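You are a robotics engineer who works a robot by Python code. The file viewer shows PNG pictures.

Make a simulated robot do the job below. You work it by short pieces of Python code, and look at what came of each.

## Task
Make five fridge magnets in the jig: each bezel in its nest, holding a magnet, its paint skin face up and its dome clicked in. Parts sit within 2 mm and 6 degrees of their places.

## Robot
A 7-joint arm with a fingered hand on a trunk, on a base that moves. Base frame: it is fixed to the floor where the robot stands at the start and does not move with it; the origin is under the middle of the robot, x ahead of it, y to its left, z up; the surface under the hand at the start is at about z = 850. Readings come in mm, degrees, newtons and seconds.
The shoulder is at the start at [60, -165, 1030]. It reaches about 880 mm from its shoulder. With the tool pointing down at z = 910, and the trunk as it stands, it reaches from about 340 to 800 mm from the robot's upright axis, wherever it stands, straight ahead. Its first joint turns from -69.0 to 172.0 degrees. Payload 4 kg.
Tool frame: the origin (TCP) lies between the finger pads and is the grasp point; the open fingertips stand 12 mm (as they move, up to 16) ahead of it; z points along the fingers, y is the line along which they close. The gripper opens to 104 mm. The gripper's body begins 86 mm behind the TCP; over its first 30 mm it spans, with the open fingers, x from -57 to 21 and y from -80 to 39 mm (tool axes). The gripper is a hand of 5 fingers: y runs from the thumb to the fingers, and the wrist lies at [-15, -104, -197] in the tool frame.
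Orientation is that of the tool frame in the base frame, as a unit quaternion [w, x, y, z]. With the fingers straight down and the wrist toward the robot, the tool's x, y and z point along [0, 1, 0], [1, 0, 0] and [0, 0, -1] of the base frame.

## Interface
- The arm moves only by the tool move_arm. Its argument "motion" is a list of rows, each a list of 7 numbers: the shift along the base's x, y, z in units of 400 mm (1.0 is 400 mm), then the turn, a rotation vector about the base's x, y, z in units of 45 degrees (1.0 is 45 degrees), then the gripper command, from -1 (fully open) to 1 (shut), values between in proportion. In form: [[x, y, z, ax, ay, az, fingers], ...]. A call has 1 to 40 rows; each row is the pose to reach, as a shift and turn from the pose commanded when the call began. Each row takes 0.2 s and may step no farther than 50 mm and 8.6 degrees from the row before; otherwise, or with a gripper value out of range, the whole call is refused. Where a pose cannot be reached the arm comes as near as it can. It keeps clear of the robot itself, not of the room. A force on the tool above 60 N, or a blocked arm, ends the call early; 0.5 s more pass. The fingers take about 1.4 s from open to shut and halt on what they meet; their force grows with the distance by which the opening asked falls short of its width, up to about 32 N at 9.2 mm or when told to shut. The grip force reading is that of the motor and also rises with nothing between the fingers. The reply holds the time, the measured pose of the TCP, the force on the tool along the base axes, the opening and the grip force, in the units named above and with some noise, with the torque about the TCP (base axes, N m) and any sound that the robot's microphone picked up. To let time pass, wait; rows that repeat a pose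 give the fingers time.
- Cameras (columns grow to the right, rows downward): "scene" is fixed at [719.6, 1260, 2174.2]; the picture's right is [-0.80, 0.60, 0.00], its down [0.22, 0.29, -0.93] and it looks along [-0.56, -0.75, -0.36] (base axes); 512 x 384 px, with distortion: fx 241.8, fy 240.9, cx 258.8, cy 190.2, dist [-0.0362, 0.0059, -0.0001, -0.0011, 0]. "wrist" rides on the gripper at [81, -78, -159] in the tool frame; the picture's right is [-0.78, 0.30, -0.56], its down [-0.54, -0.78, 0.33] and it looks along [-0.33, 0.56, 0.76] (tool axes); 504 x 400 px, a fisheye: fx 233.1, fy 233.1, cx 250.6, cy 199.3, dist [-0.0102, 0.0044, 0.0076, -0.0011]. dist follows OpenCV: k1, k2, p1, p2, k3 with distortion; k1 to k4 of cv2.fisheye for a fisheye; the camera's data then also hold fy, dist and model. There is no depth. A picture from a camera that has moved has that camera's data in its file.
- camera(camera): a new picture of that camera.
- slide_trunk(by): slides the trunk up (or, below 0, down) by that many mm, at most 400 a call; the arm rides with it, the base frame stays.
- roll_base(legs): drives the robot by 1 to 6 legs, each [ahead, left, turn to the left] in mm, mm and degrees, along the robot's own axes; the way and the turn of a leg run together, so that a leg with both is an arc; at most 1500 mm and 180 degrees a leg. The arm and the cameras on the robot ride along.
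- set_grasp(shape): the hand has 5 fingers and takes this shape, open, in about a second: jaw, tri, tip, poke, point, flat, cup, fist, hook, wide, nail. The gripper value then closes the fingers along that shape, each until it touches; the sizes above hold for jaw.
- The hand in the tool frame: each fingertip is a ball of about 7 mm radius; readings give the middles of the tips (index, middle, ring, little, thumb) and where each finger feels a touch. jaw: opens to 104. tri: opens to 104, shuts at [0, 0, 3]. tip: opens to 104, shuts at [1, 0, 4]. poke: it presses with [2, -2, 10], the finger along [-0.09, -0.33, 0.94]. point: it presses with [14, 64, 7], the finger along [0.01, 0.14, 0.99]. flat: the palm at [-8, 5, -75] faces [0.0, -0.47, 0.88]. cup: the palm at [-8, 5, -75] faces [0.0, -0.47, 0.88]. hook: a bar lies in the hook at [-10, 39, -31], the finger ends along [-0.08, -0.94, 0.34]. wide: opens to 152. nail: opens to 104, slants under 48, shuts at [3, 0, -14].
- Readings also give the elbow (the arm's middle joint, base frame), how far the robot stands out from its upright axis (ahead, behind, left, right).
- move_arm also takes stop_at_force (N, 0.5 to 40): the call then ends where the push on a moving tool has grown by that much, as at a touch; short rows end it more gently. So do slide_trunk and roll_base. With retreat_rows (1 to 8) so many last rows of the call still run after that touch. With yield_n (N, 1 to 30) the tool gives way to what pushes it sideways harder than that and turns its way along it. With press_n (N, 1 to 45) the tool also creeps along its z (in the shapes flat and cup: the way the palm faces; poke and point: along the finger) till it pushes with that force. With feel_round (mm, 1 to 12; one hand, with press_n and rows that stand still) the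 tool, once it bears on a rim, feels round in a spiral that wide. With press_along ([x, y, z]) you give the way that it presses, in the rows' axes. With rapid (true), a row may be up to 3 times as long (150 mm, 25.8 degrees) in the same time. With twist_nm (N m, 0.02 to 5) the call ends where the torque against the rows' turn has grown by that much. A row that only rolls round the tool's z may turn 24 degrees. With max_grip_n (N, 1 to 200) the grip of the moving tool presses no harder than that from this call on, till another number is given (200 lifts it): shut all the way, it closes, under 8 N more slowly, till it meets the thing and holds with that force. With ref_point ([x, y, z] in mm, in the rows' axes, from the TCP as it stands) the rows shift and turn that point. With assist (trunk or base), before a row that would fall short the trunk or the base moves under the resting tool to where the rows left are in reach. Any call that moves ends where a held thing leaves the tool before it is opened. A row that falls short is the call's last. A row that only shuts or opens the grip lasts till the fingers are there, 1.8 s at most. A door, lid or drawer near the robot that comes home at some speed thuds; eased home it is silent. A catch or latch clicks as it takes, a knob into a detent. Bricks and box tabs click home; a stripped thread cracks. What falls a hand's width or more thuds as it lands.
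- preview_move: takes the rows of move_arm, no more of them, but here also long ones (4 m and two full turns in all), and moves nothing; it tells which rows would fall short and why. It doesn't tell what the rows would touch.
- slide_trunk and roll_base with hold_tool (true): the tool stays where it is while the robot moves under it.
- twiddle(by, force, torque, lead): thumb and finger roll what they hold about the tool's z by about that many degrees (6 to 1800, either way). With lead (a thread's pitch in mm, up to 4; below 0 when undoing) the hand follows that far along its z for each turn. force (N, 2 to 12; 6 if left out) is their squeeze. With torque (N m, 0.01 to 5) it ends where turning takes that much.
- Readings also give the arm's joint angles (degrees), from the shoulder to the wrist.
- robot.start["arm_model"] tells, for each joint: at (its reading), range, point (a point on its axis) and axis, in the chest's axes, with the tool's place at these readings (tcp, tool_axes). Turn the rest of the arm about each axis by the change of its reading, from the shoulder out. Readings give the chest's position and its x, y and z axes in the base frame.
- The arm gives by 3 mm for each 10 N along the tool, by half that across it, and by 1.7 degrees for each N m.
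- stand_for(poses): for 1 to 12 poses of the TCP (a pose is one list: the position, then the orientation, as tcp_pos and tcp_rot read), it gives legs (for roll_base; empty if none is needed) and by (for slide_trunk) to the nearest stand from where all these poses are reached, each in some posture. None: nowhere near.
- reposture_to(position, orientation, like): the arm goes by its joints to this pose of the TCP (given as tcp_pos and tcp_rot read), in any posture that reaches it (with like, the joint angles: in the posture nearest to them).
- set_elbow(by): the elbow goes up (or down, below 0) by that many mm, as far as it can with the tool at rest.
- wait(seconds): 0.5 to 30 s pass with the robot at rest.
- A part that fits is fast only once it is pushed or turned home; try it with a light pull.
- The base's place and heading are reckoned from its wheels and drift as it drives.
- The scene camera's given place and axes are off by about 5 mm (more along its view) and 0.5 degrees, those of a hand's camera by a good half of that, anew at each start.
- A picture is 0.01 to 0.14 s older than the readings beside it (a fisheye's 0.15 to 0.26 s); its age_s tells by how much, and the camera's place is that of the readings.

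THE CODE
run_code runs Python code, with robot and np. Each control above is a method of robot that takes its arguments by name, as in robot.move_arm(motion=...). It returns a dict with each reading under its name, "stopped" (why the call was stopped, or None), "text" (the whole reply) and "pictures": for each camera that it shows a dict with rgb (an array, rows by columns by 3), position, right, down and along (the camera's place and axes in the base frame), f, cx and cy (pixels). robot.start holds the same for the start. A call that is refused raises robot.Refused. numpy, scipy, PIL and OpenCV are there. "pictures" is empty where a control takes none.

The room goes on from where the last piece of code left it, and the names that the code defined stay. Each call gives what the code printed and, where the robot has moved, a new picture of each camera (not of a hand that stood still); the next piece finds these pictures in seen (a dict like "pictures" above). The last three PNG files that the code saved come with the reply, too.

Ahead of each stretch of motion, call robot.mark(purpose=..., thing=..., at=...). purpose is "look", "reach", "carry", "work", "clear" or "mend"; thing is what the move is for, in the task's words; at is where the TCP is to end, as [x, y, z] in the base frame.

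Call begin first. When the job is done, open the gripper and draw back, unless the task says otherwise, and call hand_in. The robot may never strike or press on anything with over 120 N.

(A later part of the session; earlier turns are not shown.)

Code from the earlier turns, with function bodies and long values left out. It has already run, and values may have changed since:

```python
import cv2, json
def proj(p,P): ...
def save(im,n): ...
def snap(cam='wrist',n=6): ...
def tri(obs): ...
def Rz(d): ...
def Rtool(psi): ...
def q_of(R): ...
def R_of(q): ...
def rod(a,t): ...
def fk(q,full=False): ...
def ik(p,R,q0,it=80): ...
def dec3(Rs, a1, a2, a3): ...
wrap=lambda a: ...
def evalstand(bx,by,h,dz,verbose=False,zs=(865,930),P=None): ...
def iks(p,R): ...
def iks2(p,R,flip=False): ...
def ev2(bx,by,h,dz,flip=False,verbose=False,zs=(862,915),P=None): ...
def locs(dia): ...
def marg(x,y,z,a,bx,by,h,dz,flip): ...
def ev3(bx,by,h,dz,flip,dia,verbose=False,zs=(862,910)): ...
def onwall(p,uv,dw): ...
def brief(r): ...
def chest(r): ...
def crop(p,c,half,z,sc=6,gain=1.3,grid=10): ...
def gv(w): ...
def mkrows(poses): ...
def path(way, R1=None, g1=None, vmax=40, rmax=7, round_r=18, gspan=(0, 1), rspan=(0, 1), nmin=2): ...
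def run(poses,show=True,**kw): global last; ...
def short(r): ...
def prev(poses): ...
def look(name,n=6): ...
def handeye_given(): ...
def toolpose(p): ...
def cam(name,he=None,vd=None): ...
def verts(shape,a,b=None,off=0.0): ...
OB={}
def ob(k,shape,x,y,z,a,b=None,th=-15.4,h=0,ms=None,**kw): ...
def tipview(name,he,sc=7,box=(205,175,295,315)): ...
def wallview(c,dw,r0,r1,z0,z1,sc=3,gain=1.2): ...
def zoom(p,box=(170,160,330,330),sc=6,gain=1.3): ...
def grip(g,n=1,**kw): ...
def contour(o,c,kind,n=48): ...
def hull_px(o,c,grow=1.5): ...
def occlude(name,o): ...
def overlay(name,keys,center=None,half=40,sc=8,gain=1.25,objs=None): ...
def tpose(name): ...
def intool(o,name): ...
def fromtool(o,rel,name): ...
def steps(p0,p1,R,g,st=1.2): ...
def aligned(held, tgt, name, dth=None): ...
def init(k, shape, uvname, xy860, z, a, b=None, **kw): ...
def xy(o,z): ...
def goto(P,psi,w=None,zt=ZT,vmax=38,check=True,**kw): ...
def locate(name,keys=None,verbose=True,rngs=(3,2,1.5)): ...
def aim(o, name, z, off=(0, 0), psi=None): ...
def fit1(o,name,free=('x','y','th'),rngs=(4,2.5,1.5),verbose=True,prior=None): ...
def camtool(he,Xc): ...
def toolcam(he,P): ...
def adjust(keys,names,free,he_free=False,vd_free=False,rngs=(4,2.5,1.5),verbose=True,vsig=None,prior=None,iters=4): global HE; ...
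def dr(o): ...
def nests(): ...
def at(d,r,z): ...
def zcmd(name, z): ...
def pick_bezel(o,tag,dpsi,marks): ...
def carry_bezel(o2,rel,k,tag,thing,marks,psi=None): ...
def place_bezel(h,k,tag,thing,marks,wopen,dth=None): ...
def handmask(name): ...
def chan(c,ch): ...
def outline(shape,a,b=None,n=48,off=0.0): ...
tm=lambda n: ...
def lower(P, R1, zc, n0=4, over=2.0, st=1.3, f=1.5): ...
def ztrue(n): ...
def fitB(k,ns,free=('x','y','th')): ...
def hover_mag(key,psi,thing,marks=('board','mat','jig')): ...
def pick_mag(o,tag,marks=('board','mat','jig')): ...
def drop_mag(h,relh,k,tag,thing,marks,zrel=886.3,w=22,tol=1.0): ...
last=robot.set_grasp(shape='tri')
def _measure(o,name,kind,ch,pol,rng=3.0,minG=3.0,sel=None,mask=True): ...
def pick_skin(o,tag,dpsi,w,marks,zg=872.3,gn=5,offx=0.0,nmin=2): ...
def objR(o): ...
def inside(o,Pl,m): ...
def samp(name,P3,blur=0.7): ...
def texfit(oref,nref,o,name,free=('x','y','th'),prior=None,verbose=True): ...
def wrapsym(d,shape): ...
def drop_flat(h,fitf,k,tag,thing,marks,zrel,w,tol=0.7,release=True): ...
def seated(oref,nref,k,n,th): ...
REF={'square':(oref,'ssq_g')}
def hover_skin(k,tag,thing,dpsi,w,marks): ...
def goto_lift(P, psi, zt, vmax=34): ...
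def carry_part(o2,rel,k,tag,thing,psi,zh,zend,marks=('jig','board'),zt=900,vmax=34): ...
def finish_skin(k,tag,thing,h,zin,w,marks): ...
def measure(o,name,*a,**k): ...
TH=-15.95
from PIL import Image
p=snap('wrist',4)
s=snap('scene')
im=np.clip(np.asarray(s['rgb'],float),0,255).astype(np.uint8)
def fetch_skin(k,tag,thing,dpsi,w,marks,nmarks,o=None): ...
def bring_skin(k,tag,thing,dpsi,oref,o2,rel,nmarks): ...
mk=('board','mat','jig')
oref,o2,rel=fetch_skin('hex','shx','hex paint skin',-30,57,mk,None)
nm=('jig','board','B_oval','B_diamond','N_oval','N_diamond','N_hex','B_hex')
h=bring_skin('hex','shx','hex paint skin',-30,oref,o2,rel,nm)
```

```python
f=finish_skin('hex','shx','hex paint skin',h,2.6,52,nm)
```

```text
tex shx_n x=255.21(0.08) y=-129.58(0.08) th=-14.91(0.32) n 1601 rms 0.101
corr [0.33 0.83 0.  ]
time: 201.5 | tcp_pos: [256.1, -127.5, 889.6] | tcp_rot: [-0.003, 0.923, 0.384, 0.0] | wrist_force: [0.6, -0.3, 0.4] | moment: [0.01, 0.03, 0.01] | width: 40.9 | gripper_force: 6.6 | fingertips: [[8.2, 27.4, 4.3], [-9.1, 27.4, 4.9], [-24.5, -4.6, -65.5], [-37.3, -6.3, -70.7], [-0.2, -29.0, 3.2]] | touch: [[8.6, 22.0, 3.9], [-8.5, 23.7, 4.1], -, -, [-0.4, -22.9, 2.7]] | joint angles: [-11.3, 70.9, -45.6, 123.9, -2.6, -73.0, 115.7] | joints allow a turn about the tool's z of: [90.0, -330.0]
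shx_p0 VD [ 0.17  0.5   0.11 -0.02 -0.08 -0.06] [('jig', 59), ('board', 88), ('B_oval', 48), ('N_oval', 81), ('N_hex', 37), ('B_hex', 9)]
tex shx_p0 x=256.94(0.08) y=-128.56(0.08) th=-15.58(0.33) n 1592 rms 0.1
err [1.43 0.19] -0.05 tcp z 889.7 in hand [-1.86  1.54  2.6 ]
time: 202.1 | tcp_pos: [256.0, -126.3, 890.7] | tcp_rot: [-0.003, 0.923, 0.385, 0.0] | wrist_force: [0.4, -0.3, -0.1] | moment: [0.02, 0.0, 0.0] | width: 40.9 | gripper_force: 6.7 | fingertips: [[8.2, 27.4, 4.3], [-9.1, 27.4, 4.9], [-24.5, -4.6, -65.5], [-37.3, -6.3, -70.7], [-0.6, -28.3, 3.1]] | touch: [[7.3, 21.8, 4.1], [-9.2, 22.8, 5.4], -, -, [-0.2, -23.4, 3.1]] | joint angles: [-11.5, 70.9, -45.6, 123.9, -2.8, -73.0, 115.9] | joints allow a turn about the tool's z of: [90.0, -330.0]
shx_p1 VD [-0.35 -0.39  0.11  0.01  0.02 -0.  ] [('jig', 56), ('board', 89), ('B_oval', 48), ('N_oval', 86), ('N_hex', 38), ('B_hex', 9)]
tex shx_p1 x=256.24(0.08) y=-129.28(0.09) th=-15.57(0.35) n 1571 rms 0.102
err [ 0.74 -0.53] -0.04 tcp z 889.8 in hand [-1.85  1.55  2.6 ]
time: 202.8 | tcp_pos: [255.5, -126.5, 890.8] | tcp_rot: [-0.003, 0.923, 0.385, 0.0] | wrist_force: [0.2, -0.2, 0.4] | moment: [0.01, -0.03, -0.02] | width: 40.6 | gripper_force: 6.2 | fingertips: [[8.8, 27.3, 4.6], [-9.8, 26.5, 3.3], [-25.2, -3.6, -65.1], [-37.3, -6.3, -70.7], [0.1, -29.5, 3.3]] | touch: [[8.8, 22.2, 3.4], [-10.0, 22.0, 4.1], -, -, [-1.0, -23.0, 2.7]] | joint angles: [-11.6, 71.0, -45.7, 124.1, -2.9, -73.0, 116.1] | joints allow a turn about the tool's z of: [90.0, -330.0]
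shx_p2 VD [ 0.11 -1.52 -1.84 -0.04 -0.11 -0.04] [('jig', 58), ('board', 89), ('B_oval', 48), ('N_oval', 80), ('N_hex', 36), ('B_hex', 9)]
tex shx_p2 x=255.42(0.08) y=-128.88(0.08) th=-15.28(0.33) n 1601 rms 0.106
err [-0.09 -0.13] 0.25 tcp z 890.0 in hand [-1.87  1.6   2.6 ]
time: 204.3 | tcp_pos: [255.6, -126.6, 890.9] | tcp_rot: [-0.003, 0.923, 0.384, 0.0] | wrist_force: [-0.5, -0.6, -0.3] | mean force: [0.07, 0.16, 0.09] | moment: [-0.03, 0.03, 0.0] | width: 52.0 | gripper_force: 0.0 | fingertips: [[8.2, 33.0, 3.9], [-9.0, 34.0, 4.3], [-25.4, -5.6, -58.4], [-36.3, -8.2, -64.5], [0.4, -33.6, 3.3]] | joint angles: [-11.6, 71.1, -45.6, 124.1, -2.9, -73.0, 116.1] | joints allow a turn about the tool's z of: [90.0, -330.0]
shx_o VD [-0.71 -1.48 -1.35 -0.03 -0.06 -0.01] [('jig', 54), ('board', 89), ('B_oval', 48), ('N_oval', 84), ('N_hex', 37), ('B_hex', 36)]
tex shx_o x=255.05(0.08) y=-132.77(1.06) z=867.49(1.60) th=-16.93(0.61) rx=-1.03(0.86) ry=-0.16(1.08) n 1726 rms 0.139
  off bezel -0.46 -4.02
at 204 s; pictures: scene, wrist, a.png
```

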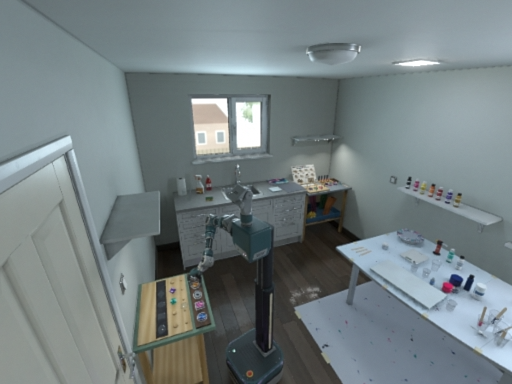

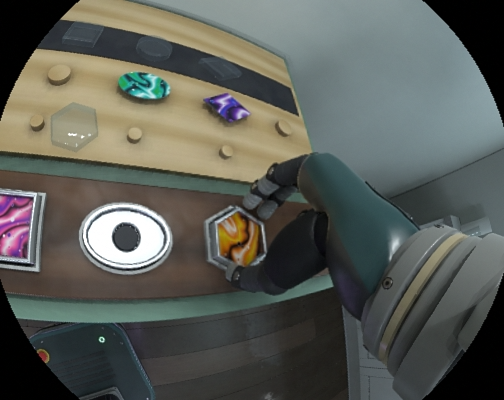

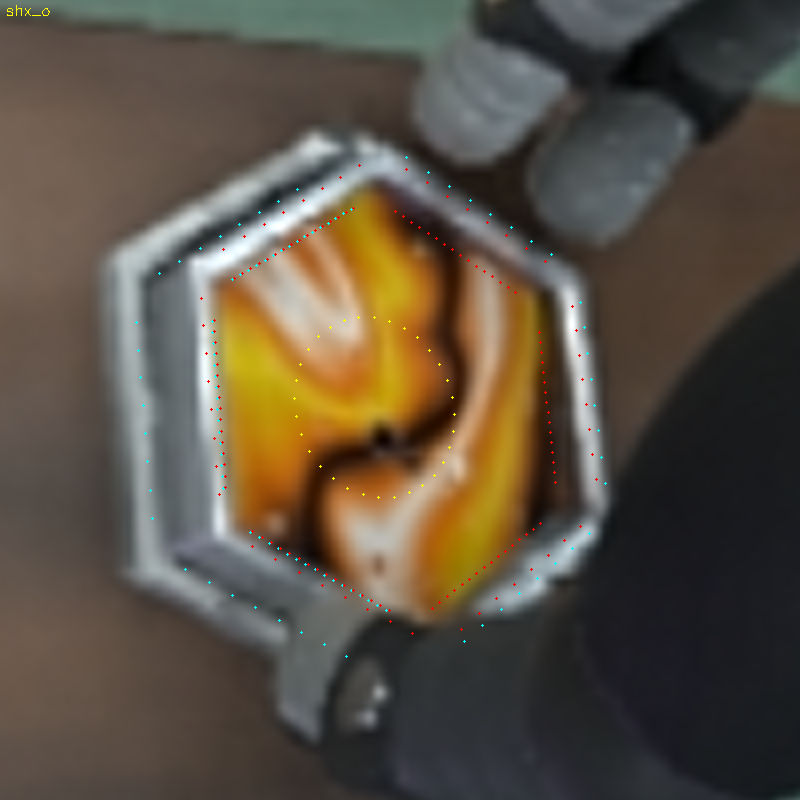

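```python
mk=('board','mat','jig','s_oval')
oref,o2,rel=fetch_skin('diamond','sdi','diamond paint skin',-36.3,52,mk,None)
```

```text
time: 206.5 | tcp_pos: [410.0, -179.1, 894.8] | tcp_rot: [-0.002, 0.943, 0.332, 0.001] | wrist_force: [1.3, 0.3, -0.3] | moment: [0.02, -0.02, 0.0] | width: 52.0 | gripper_force: 0.0 | fingertips: [[8.2, 33.0, 3.9], [-9.0, 34.0, 4.3], [-25.0, -6.5, -56.4], [-37.0, -9.0, -62.2], [0.4, -33.6, 3.3]] | joint angles: [10.7, 59.3, -41.3, 101.5, 13.8, -71.5, 95.7] | joints allow a turn about the tool's z of: [110.0, -60.0]
sdi_h VD [ 0.47 -1.34  0.58 -0.03  0.01  0.  ] [('board', 95), ('mat', 88), ('jig', 43), ('s_oval', 96)]
_t x=409.81(0.08) y=-178.10(0.10) th=-16.36(0.29) | sdi_h:80/0.17
(array([-0.67004323, -1.76541035, 26.31483936]), np.float64(34.86787247343743))
corr [ -1.26   0.54 -24.04]
time: 208.0 | tcp_pos: [409.3, -178.6, 871.6] | tcp_rot: [-0.002, 0.947, 0.322, 0.0] | wrist_force: [0.1, 0.6, 0.3] | moment: [0.01, -0.02, 0.0] | width: 52.0 | gripper_force: 0.0 | fingertips: [[8.4, 33.4, 4.6], [-9.0, 34.0, 4.3], [-25.0, -6.5, -56.4], [-37.0, -9.0, -62.2], [0.4, -33.6, 3.3]] | joint angles: [10.3, 56.5, -41.8, 97.8, 11.5, -70.2, 96.7] | joints allow a turn about the tool's z of: [120.0, -60.0]
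sdi_g VD [-0.17 -1.18 -0.32 -0.02 -0.12 -0.01] [('board', 87), ('mat', 80), ('jig', 15), ('s_oval', 95)]
_t x=410.03(0.08) y=-178.25(0.10) th=-15.98(0.34) | sdi_g:73/0.20
(array([-1.05545157,  0.50228526,  1.68889855]), np.float64(36.44963021747284)) 870.7730317636965
time: 209.6 | tcp_pos: [409.3, -178.6, 871.8] | tcp_rot: [-0.002, 0.947, 0.322, 0.0] | wrist_force: [0.6, 0.6, 0.1] | mean force: [-0.01, -0.22, 0.31] | moment: [-0.04, 0.0, -0.02] | width: 33.8 | gripper_force: 6.2 | fingertips: [[8.8, 22.6, 4.8], [-8.9, 24.1, 3.8], [-25.1, -6.7, -61.3], [-35.6, -6.9, -65.3], [0.2, -28.2, 2.7]] | touch: [[9.7, 18.9, 4.8], [-7.7, 18.7, 4.6], -, -, [0.1, -21.9, 3.4]] | joint angles: [10.3, 56.5, -41.8, 97.8, 11.5, -70.2, 96.7] | joints allow a turn about the tool's z of: [120.0, -60.0]
sdi_c VD [-0.41 -1.07 -0.17 -0.02 -0.12 -0.  ] [('board', 87), ('mat', 81), ('jig', 19), ('s_oval', 96)]
_t x=409.70(0.10) y=-177.80(0.16) th=-14.61(0.39) | sdi_c:45/0.21
(array([-0.968771  ,  0.08143273,  2.06355627]), np.float64(37.78858299795342)) 871.0594891651914
_t x=409.92(0.06) y=-178.20(0.07) th=-16.20(0.22) | sdi_h:80/0.19 sdi_g:73/0.21
tex sdi_c x=409.49(0.07) y=-177.77(0.10) th=-15.27(0.24) n 1477 rms 0.054
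(array([-1.11585365, -0.07042224,  2.06396455]), np.float64(37.12816049597221))
tex sdi_c x=409.55(0.17) y=-177.10(1.43) z=869.20(2.07) th=-15.29(0.28) rx=0.18(1.13) ry=0.45(1.25) n 1481 rms 0.052
(array([-0.66318891, -0.56313857,  1.11982887]), np.float64(37.106571342293265))
time: 209.6
tcp_pos: [409.3, -178.6, 871.8]
tcp_rot: [-0.002, 0.947, 0.322, 0.0]
wrist_force: [0.6, 0.6, 0.1]
mean force: [-0.01, -0.22, 0.31]
moment: [-0.04, 0.0, -0.02]
width: 33.8
gripper_force: 6.2
shape: tri
fingertips: [[8.8, 22.6, 4.8], [-8.9, 24.1, 3.8], [-25.1, -6.7, -61.3], [-35.6, -6.9, -65.3], [0.2, -28.2, 2.7]]
touch: [[9.7, 18.9, 4.8], [-7.7, 18.7, 4.6], -, -, [0.1, -21.9, 3.4]]
joint angles: [10.3, 56.5, -41.8, 97.8, 11.5, -70.2, 96.7]
elbow: [68.3, -238.1, 1188.7]
joints allow a turn about the tool's z of: [120.0, -60.0]
trunk travel left (down, up): [-878.0, 32.0]
robot x, y, heading: [-37.5, 205.0, 0.2]
stands out: [496.0, 240.0, 240.0, 524.0]
chest position: [-39.3, 197.2, 1384.7]
chest axes: [[1.0, 0.0004, -0.0014], [-0.0004, 1.0, 0.0034], [0.0014, -0.0034, 1.0]]
at 210 s; pictures: scene, wrist, h.png, c.png
```

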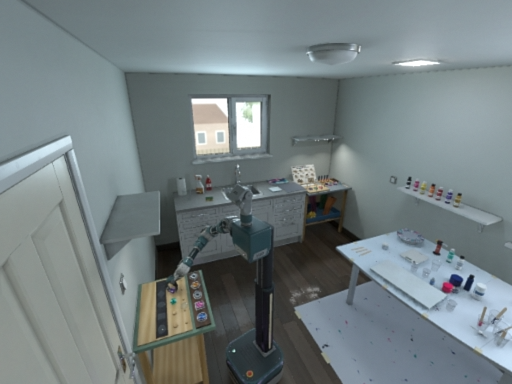

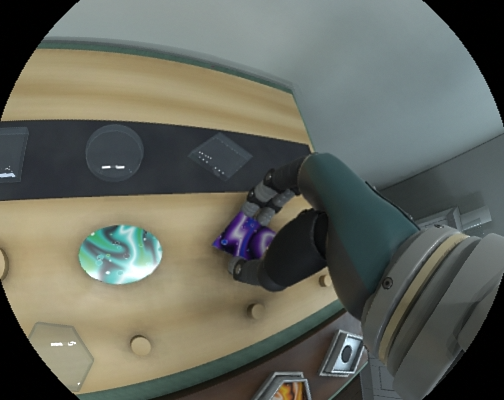

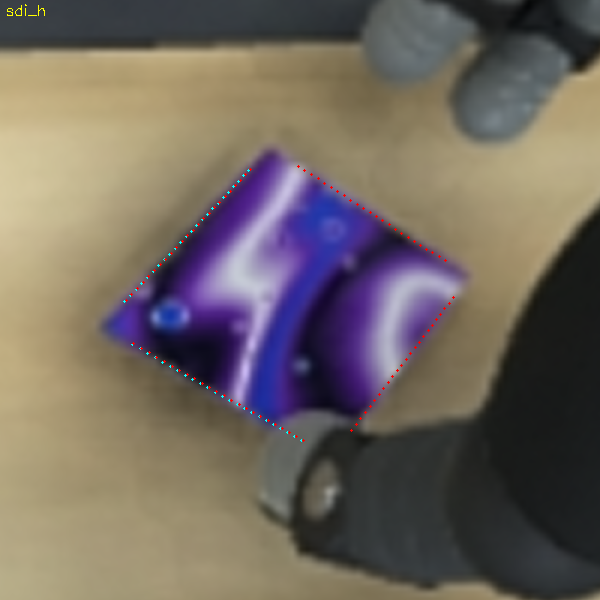

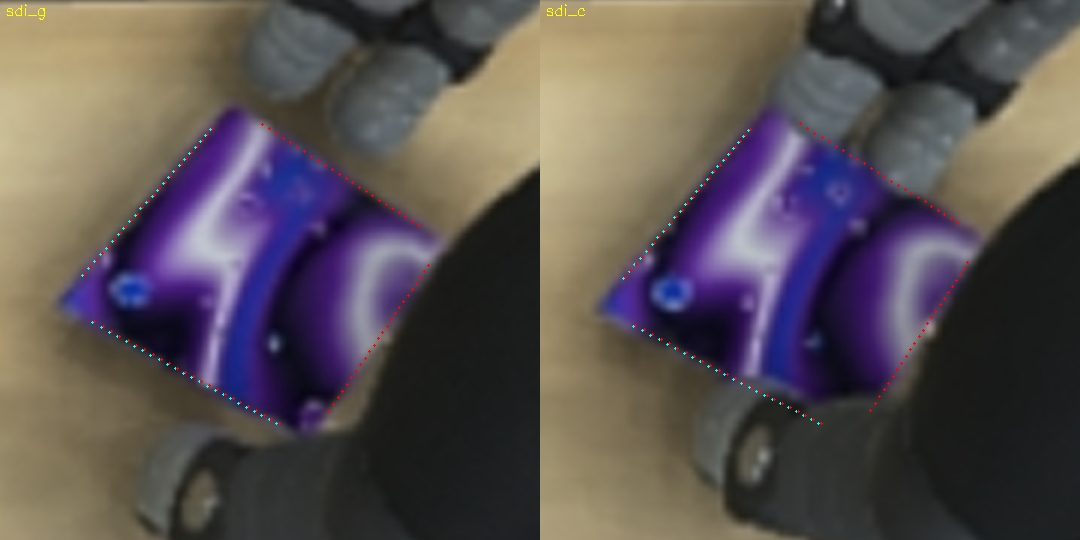

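```python
nm=('jig','board','B_hex','N_hex','N_oval','B_oval','N_diamond','B_diamond')
h=bring_skin('diamond','sdi','diamond paint skin',-36.3,oref,o2,rel,nm)
```

```text
time: 212.4 | tcp_pos: [228.5, -225.3, 899.1] | tcp_rot: [-0.003, 0.948, 0.318, 0.001] | wrist_force: [-0.5, -0.1, 0.5] | moment: [-0.01, -0.01, -0.01] | width: 32.5 | gripper_force: 5.8 | fingertips: [[8.8, 22.6, 4.8], [-8.9, 24.1, 3.8], [-25.0, -4.1, -65.8], [-35.9, -5.0, -70.8], [-0.2, -27.9, 3.1]] | touch: [[8.5, 18.7, 4.9], [-8.1, 18.6, 3.6], -, -, [0.1, -22.1, 2.5]] | joint angles: [-19.6, 86.8, -43.7, 119.9, 0.9, -60.8, 133.1] | joints allow a turn about the tool's z of: [100.0, -60.0]
sdi_n VD [ 1.45  1.51  1.43 -0.03  0.03 -0.03] [('jig', 58), ('board', 81), ('B_hex', 48), ('N_hex', 96), ('N_oval', 47), ('B_oval', 22), ('N_diamond', 40), ('B_diamond', 16)]
tex sdi_n x=229.02(0.06) y=-224.62(0.09) th=-16.06(0.22) n 1481 rms 0.08
(array([-0.8528909 , -0.6016824 ,  2.06840327]), np.float64(36.759525896766036)) 1.5089223216105268 1.1533336902453186 -0.1202382471183352
tex sdi_n x=229.14(0.16) y=-223.40(1.28) z=898.14(1.88) th=-16.01(0.25) rx=1.00(1.01) ry=-0.34(1.13) n 1482 rms 0.079
(array([-0.00991258, -1.50816105,  0.32595762]), np.float64(36.805815831835474))
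at 212 s; pictures: scene, wrist, a.png
```

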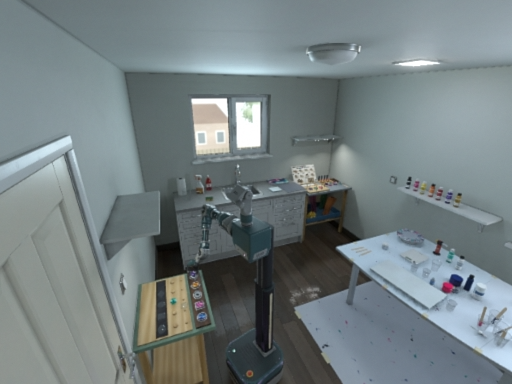

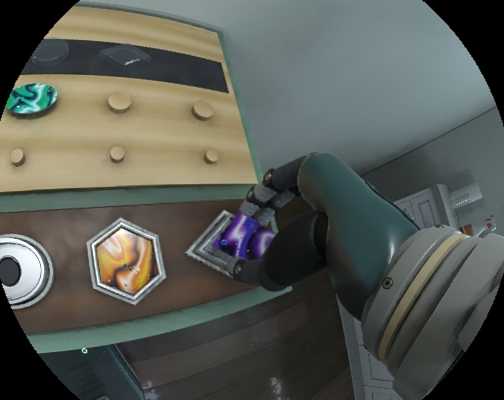

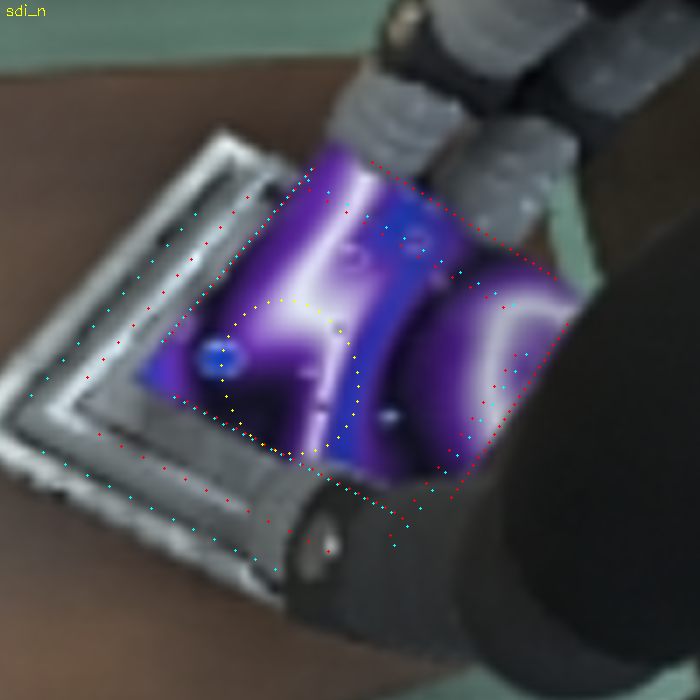

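```python
_=seated(*REF['hex'],'hex','sdi_n',-15.5)
f=finish_skin('diamond','sdi','diamond paint skin',h,2.7,47,nm)
```

```text
tex sdi_n x=255.16(0.10) y=-129.37(0.19) z=866.86(1.74) th=-18.27(0.40) rx=1.71(3.36) ry=7.76(3.20) n 1771 rms 0.192
  off bezel -0.35 -0.62
tex sdi_n x=228.97(0.06) y=-225.04(0.09) th=-16.05(0.22) n 1487 rms 0.081
corr [-1.47 -0.73  0.  ]
time: 213.8 | tcp_pos: [226.9, -226.1, 890.4] | tcp_rot: [-0.002, 0.948, 0.318, 0.0] | wrist_force: [0.1, 0.3, 0.4] | moment: [0.0, 0.0, 0.02] | width: 32.5 | gripper_force: 6.6 | fingertips: [[8.8, 22.6, 4.8], [-8.5, 23.1, 3.9], [-25.0, -4.1, -65.8], [-35.9, -5.0, -70.8], [-0.2, -27.9, 3.1]] | touch: [[9.9, 17.9, 4.7], [-10.1, 19.0, 5.7], -, -, [0.6, -21.9, 3.0]] | joint angles: [-19.6, 85.3, -43.9, 118.7, 0.1, -60.6, 132.6] | joints allow a turn about the tool's z of: [110.0, -60.0]
sdi_p0 VD [ 0.61 -0.12 -1.2   0.01  0.01  0.03] [('jig', 56), ('board', 78), ('B_hex', 48), ('N_hex', 96), ('N_oval', 43), ('B_oval', 20), ('N_diamond', 39), ('B_diamond', 13)]
tex sdi_p0 x=226.28(0.06) y=-225.46(0.09) th=-16.27(0.22) n 1483 rms 0.079
err [-1.22  0.31] -0.33 tcp z 890.0 in hand [-1.1  -0.37  2.7 ]
time: 214.3 | tcp_pos: [228.8, -226.8, 890.4] | tcp_rot: [-0.002, 0.948, 0.318, 0.0] | wrist_force: [-0.4, 0.1, 1.2] | moment: [-0.03, -0.01, -0.01] | width: 32.5 | gripper_force: 6.8 | fingertips: [[8.8, 22.6, 4.8], [-8.5, 23.1, 3.9], [-25.0, -4.1, -65.8], [-35.9, -5.0, -70.8], [-0.2, -27.9, 3.1]] | touch: [[9.6, 18.0, 4.5], [-9.8, 18.1, 6.3], -, -, [0.2, -22.6, 3.1]] | joint angles: [-19.5, 85.3, -43.8, 118.5, 0.4, -60.6, 132.3] | joints allow a turn about the tool's z of: [110.0, -60.0]
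sdi_p1 VD [-0.95  1.22 -0.9   0.01 -0.01  0.01] [('jig', 54), ('board', 77), ('B_hex', 48), ('N_hex', 96), ('N_oval', 42), ('B_oval', 19), ('N_diamond', 39), ('B_diamond', 15)]
tex sdi_p1 x=226.19(0.06) y=-225.74(0.09) th=-16.33(0.22) n 1483 rms 0.079
err [-1.32  0.03] -0.39 tcp z 890.0 in hand [-1.07 -0.45  2.7 ]
time: 214.9 | tcp_pos: [229.5, -227.0, 889.8] | tcp_rot: [-0.002, 0.948, 0.318, 0.001] | wrist_force: [-0.6, 0.8, 1.3] | moment: [-0.03, 0.0, -0.03] | width: 32.8 | gripper_force: 7.0 | fingertips: [[8.8, 22.6, 4.8], [-8.8, 23.1, 3.9], [-25.0, -4.1, -65.8], [-35.9, -5.0, -70.8], [-0.2, -27.9, 3.1]] | touch: [[8.6, 18.2, 4.9], [-10.1, 19.0, 6.2], -, -, [-0.6, -22.5, 3.6]] | joint angles: [-19.4, 85.2, -43.7, 118.4, 0.5, -60.5, 132.1] | joints allow a turn about the tool's z of: [110.0, -60.0]
sdi_p2 VD [-0.29  0.21 -0.42 -0.01 -0.03 -0.04] [('jig', 58), ('board', 77), ('B_hex', 48), ('N_hex', 96), ('N_oval', 43), ('B_oval', 19), ('N_diamond', 39), ('B_diamond', 15)]
tex sdi_p2 x=227.19(0.07) y=-225.98(0.09) th=-16.41(0.23) n 1468 rms 0.082
err [-0.32 -0.21] -0.47 tcp z 889.6 in hand [-1.34 -0.45  2.7 ]
time: 216.5 | tcp_pos: [229.6, -227.1, 889.3] | tcp_rot: [-0.003, 0.948, 0.318, 0.0] | wrist_force: [-0.2, -0.1, -0.3] | mean force: [-0.1, 0.34, 0.17] | moment: [-0.04, 0.02, 0.02] | width: 47.5 | gripper_force: 0.1 | fingertips: [[8.8, 31.3, 3.6], [-9.2, 30.6, 4.5], [-25.1, -6.9, -58.3], [-35.7, -8.7, -63.6], [-0.4, -31.6, 2.9]] | joint angles: [-19.4, 85.1, -43.7, 118.4, 0.5, -60.5, 132.1] | joints allow a turn about the tool's z of: [110.0, -60.0]
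sdi_o VD [ 0.58 -0.02 -0.5  -0.02 -0.02 -0.04] [('jig', 54), ('board', 76), ('B_hex', 48), ('N_hex', 96), ('N_oval', 41), ('B_oval', 19), ('N_diamond', 38), ('B_diamond', 37), ('B_diamond', 9)]
tex sdi_o x=227.60(0.19) y=-227.27(1.49) z=870.90(2.32) th=-16.20(0.31) rx=0.82(1.31) ry=-0.42(1.32) n 1543 rms 0.112
  off bezel 0.09 -1.5
at 216 s; pictures: scene, wrist, a.png
```

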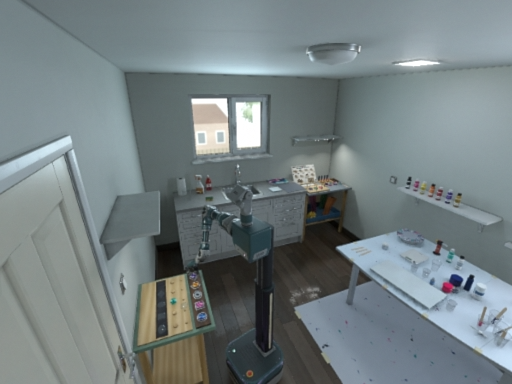

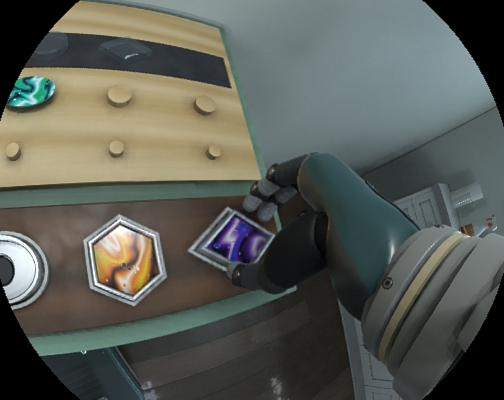

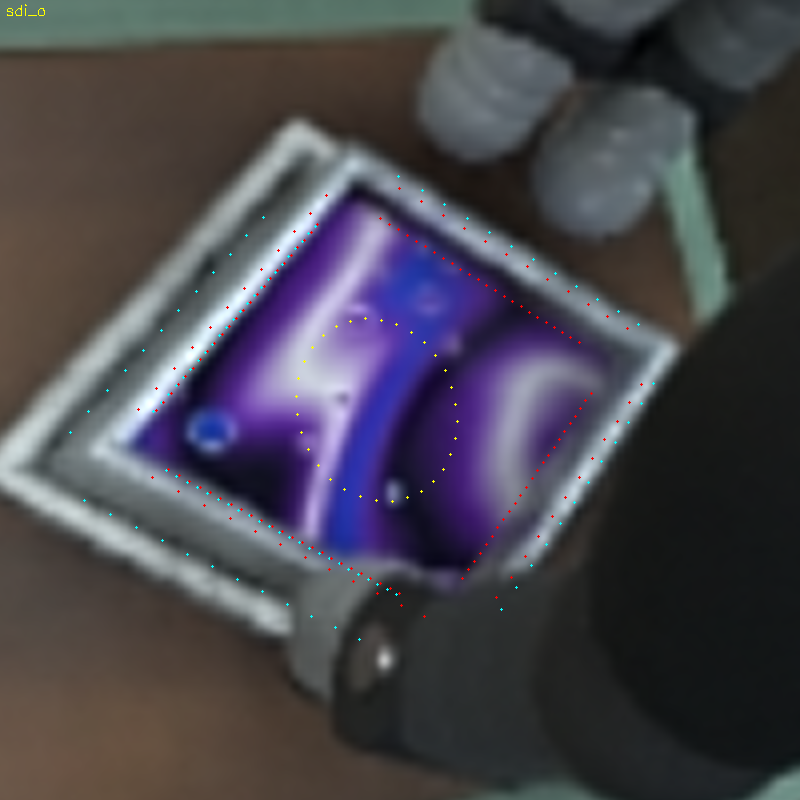

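```python
mk=('board','mat','jig','B_square','N_square')
oref,o2,rel=fetch_skin('oval','sov','oval paint skin',0,52,mk,None)
```

```text
time: 219.3 | tcp_pos: [440.4, -77.1, 894.0] | tcp_rot: [-0.005, 0.794, 0.608, 0.0] | wrist_force: [-0.8, 0.3, -0.5] | moment: [0.01, -0.03, -0.02] | width: 50.7 | gripper_force: 0.1 | fingertips: [[7.9, 32.5, 3.7], [-9.4, 32.9, 4.4], [-24.8, -7.3, -54.8], [-35.4, -9.0, -62.0], [-0.2, -33.5, 2.9]] | joint angles: [15.6, 56.5, -47.5, 103.7, 15.0, -55.5, 68.8] | joints allow a turn about the tool's z of: [130.0, -40.0]
sov_h VD [-0.72  0.92 -0.29  0.06 -0.03  0.12] [('board', 115), ('mat', 92), ('jig', 50), ('B_square', 19), ('N_square', 40)]
_t x=439.26(0.11) y=-76.71(0.10) th=-16.10(0.67) | sov_h:74/0.19
(array([-0.37944519, -0.78714185, 26.40636212]), np.float64(-1.1103757200194462))
corr [ -0.44  -0.1  -23.88]
time: 220.8 | tcp_pos: [440.8, -78.1, 871.6] | tcp_rot: [-0.003, 0.801, 0.599, 0.001] | wrist_force: [0.1, -0.9, 0.4] | moment: [-0.02, 0.04, -0.01] | width: 50.7 | gripper_force: 0.0 | fingertips: [[7.9, 32.5, 3.7], [-9.4, 32.9, 4.4], [-24.8, -7.3, -54.8], [-35.4, -9.0, -62.0], [-0.2, -33.5, 2.9]] | joint angles: [14.3, 54.0, -47.6, 100.3, 11.9, -54.1, 70.5] | joints allow a turn about the tool's z of: [100.0, -40.0]
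sov_g VD [-0.02 -0.24  0.79  0.04 -0.07 -0.01] [('board', 111), ('mat', 86), ('jig', 45), ('B_square', 11), ('N_square', 34)]
_t x=439.31(0.11) y=-76.82(0.10) th=-16.08(0.65) | sov_g:62/0.20
(array([ 0.22433111, -0.53660346,  3.73500212]), np.float64(0.2974158951093031)) 871.8300267137047
time: 222.3 | tcp_pos: [440.9, -78.1, 871.9] | tcp_rot: [-0.003, 0.801, 0.599, 0.001] | wrist_force: [-0.1, 0.7, 0.0] | mean force: [0.03, 0.06, 0.21] | moment: [0.0, -0.03, -0.03] | width: 34.7 | gripper_force: 6.8 | fingertips: [[8.0, 24.8, 4.2], [-8.7, 24.0, 3.5], [-24.0, -6.2, -61.3], [-36.0, -7.7, -66.8], [0.0, -25.6, 3.0]] | touch: [[7.6, 19.8, 4.2], [-7.9, 18.9, 4.2], -, -, [0.5, -20.3, 3.2]] | joint angles: [14.3, 54.0, -47.6, 100.3, 11.8, -54.1, 70.5] | joints allow a turn about the tool's z of: [100.0, -40.0]
sov_c VD [-0.2  -0.29 -0.91  0.04 -0.06 -0.  ] [('board', 110), ('mat', 86), ('jig', 45), ('B_square', 11), ('N_square', 33)]
_t x=441.71(0.18) y=-77.03(0.11) th=-14.43(0.88) | sov_c:41/0.20
(array([0.75593057, 1.73539131, 2.28591391]), np.float64(1.9373543845495256)) 871.2591566806936
_t x=439.27(0.08) y=-76.78(0.07) th=-16.13(0.47) | sov_h:74/0.19 sov_g:62/0.19
tex sov_c x=441.60(0.08) y=-77.21(0.07) th=-15.23(0.30) n 1618 rms 0.097
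(array([0.55219446, 1.68235054, 2.28491228]), np.float64(1.1336060007383075))
tex sov_c x=441.95(0.50) y=-77.93(0.86) z=867.23(1.42) th=-16.06(0.41) rx=-1.75(0.88) ry=1.30(0.93) n 1649 rms 0.087
(array([-0.04464074,  2.22353777,  3.38014342]), np.float64(0.30370124820651156))
time: 222.3
tcp_pos: [440.9, -78.1, 871.9]
tcp_rot: [-0.003, 0.801, 0.599, 0.001]
wrist_force: [-0.1, 0.7, 0.0]
mean force: [0.03, 0.06, 0.21]
moment: [0.0, -0.03, -0.03]
width: 34.7
gripper_force: 6.8
shape: tri
fingertips: [[8.0, 24.8, 4.2], [-8.7, 24.0, 3.5], [-24.0, -6.2, -61.3], [-36.0, -7.7, -66.8], [0.0, -25.6, 3.0]]
touch: [[7.6, 19.8, 4.2], [-7.9, 18.9, 4.2], -, -, [0.5, -20.3, 3.2]]
joint angles: [14.3, 54.0, -47.6, 100.3, 11.8, -54.1, 70.5]
elbow: [83.6, -230.1, 1180.7]
joints allow a turn about the tool's z of: [100.0, -40.0]
trunk travel left (down, up): [-878.0, 32.0]
robot x, y, heading: [-37.5, 205.0, 0.2]
stands out: [539.0, 240.0, 240.0, 515.0]
chest position: [-38.5, 198.5, 1382.3]
chest axes: [[1.0, 0.0004, -0.0016], [-0.0004, 1.0, 0.0032], [0.0016, -0.0032, 1.0]]
at 222 s; pictures: scene, wrist, h.png, c.png
```

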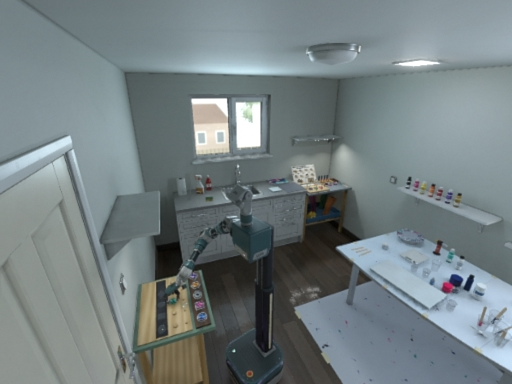

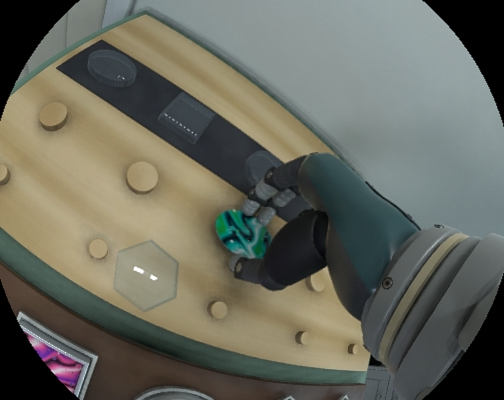

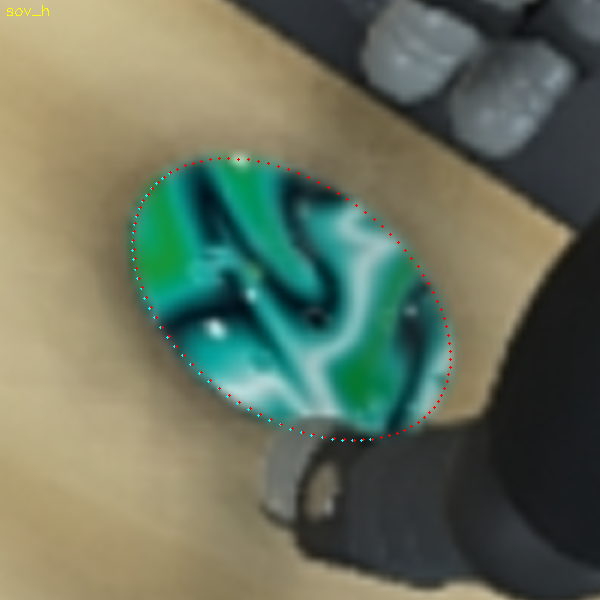

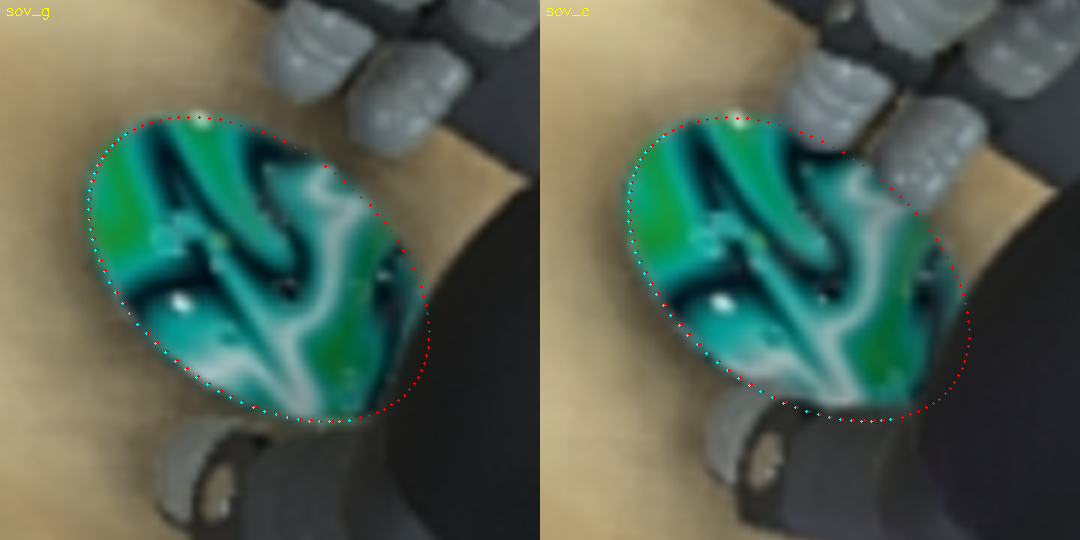

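```python
nm=('jig','board','B_square','N_square','N_hex','B_hex','N_oval','B_oval')
h=bring_skin('oval','sov','oval paint skin',0,oref,o2,rel,nm)
```

```text
time: 225.2 | tcp_pos: [280.6, -33.9, 899.5] | tcp_rot: [0.0, 0.796, 0.606, -0.001] | wrist_force: [-0.2, -0.3, -0.6] | moment: [-0.01, 0.03, -0.02] | width: 34.7 | gripper_force: 6.4 | fingertips: [[8.0, 24.8, 4.2], [-8.7, 24.0, 3.5], [-24.5, -5.1, -65.3], [-37.4, -4.5, -71.2], [0.0, -25.6, 3.0]] | touch: [[8.6, 20.1, 4.0], [-7.4, 19.0, 4.8], -, -, [-0.3, -20.0, 3.0]] | joint angles: [-5.8, 64.6, -50.0, 127.0, -7.6, -65.0, 90.5] | joints allow a turn about the tool's z of: [70.0, -50.0]
sov_n VD [-0.84  0.19 -0.33  0.03 -0.01  0.17] [('jig', 97), ('board', 125), ('B_square', 48), ('N_square', 72), ('N_hex', 25), ('B_hex', 11), ('N_oval', 41), ('B_oval', 10)]
tex sov_n x=281.29(0.08) y=-32.01(0.07) th=-14.90(0.29) n 1651 rms 0.09
(array([0.53397456, 1.26433668, 2.28598486]), np.float64(0.5957612150157292)) -1.621987584663657 0.24178934754590387 -0.20804321858406638
tex sov_n x=281.97(0.57) y=-33.23(0.94) z=894.79(1.55) th=-15.25(0.42) rx=-0.82(0.90) ry=0.10(1.02) n 1651 rms 0.088
(array([-0.46362609,  2.25978884,  4.30930135]), np.float64(0.2510751283510597))
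at 225 s; pictures: scene, wrist, a.png
```

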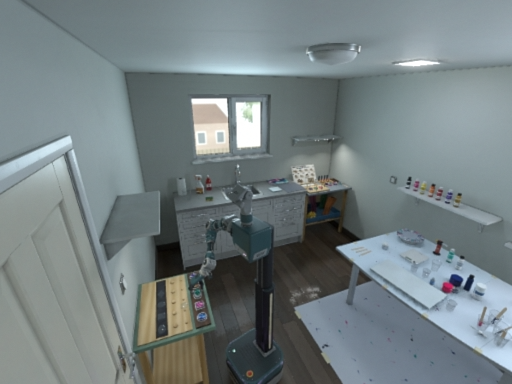

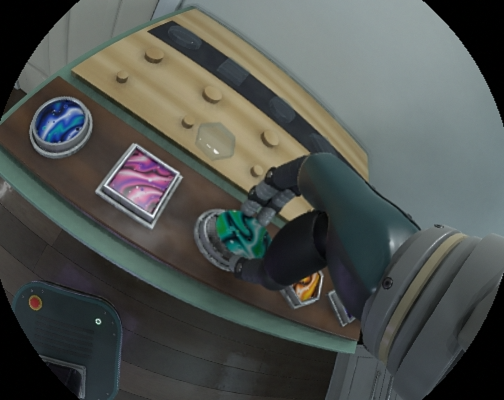

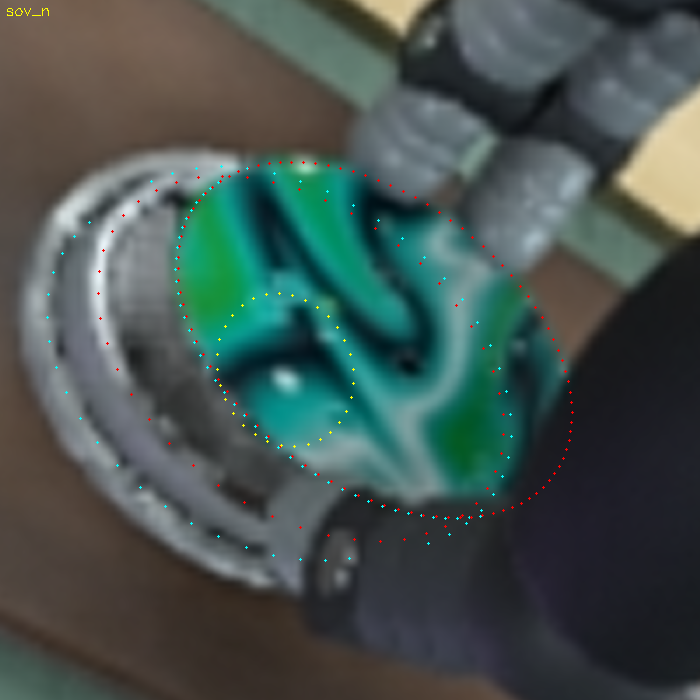

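```python
f=finish_skin('oval','sov','oval paint skin',h,2.9,47,nm)
```

```text
tex sov_n x=281.49(0.08) y=-32.37(0.07) th=-14.93(0.29) n 1651 rms 0.089
corr [1.42 0.12 0.  ]
time: 226.9 | tcp_pos: [282.4, -33.5, 890.4] | tcp_rot: [0.0, 0.796, 0.606, -0.001] | wrist_force: [0.9, 0.3, 0.9] | moment: [-0.03, -0.02, -0.01] | width: 34.5 | gripper_force: 6.2 | fingertips: [[8.0, 24.8, 4.2], [-8.7, 24.0, 3.5], [-24.5, -5.1, -65.3], [-37.4, -4.5, -71.2], [0.6, -26.5, 2.3]] | touch: [[8.1, 20.7, 4.1], [-6.6, 19.3, 5.8], -, -, [-0.6, -20.4, 2.9]] | joint angles: [-5.8, 63.6, -50.2, 125.3, -8.2, -64.0, 90.3] | joints allow a turn about the tool's z of: [110.0, -50.0] | stopped in row 4: the force on the tool changed by as much as was asked; the commanded pose now lies on the row's line, as far along as the tool got
sov_p0 VD [-1.27  0.35 -0.04 -0.02  0.02  0.07] [('jig', 92), ('board', 124), ('B_square', 48), ('N_square', 72), ('N_hex', 26), ('B_hex', 13), ('N_oval', 35), ('B_oval', 13)]
tex sov_p0 x=283.46(0.08) y=-32.29(0.07) th=-14.82(0.29) n 1679 rms 0.09
err [ 0.55 -0.05] -0.13 tcp z 890.1 in hand [0.26 1.44 2.9 ]
time: 228.4 | tcp_pos: [282.6, -33.5, 890.6] | tcp_rot: [0.0, 0.796, 0.606, -0.001] | wrist_force: [0.4, 0.4, -0.1] | mean force: [-0.01, 0.24, 0.46] | moment: [0.0, -0.01, 0.0] | width: 46.3 | gripper_force: 0.0 | fingertips: [[9.7, 30.1, 4.3], [-9.5, 30.8, 3.5], [-25.0, -6.9, -55.5], [-36.4, -8.7, -61.8], [-0.6, -30.8, 2.9]] | joint angles: [-5.7, 63.6, -50.2, 125.3, -8.1, -64.1, 90.3] | joints allow a turn about the tool's z of: [110.0, -50.0]
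sov_o VD [-1.29  0.38 -0.08 -0.03  0.03  0.08] [('jig', 94), ('board', 124), ('B_square', 48), ('N_square', 72), ('N_hex', 27), ('B_hex', 15), ('N_oval', 38), ('B_oval', 31)]
tex sov_o x=283.18(0.55) y=-33.03(0.92) z=872.13(1.64) th=-14.25(0.40) rx=-0.78(1.01) ry=-0.29(1.10) n 1733 rms 0.099
  off bezel 0.27 -0.78
at 228 s; pictures: scene, wrist, a.png
```

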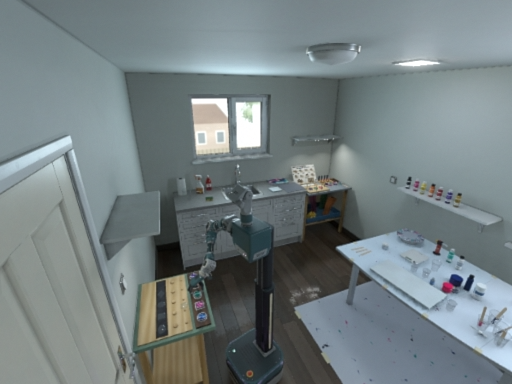

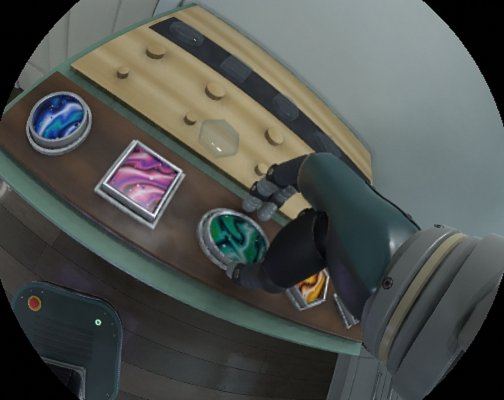

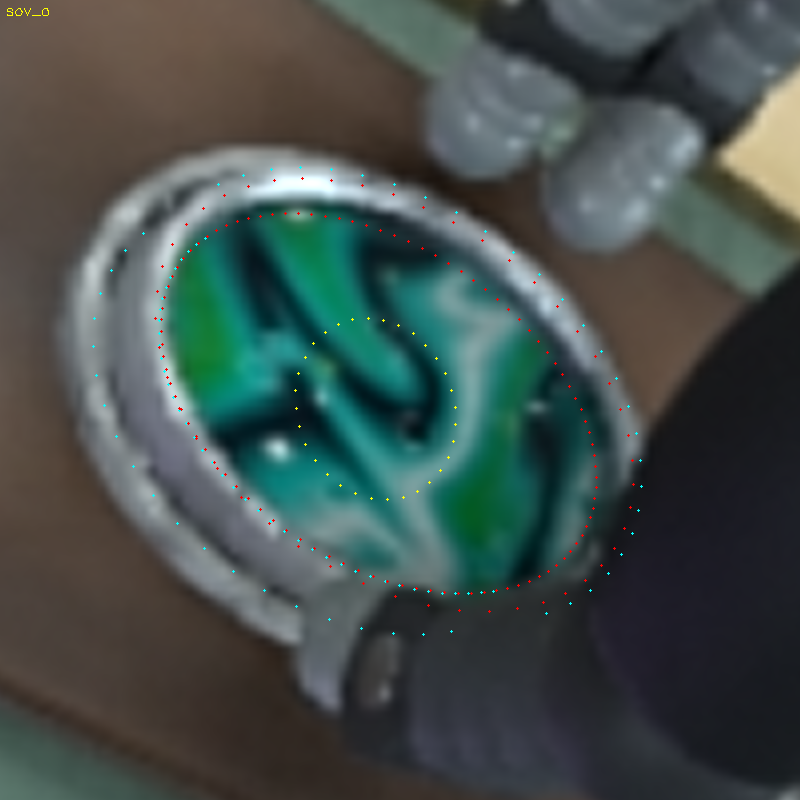

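```python
def patch(name,P,half=42,sc=5,auto=True):
    c=cam(name); center=proj(c,P); u0,v0=center[0]-half,center[1]-half; n=int(2*half*sc)
    U,V=np.meshgrid(u0+np.arange(n)/sc,v0+np.arange(n)/sc)
    im=cv2.remap(c['rgb'].astype(np.float32),U.astype(np.float32),V.astype(np.float32),cv2.INTER_CUBIC)
    if auto: lo,hi=auto if isinstance(auto,tuple) else np.percentile(im,[2,98]); im=(im-lo)/(hi-lo)*255
    im=np.clip(im,0,255).astype(np.uint8); cv2.putText(im,name,(5,15),0,.5,(255,255,0),1); return im
Ph=np.array([398,-2,860.])
save(np.vstack([np.hstack([patch(n,Ph) for n in ('sov_h','sov_g','shx_n')]),np.hstack([patch(n,Ph) for n in ('sdi_h','sov_o','shx_o')])]),'a.png')
A=(25,100)
save(np.vstack([np.hstack([patch('sdi_g',at(523,-54,862),auto=A),patch('sdi_g',at(523,46,862),auto=A),patch('sov_h',at(523,146,862),auto=A)]),np.hstack([patch('shx_g',at(523,246,862),auto=A),patch('shx_h',at(523,246,862),auto=A),patch('sov_g',at(523,146,862),auto=A)])]),'b.png')
```

```text
at 228 s; pictures: a.png, b.png
```

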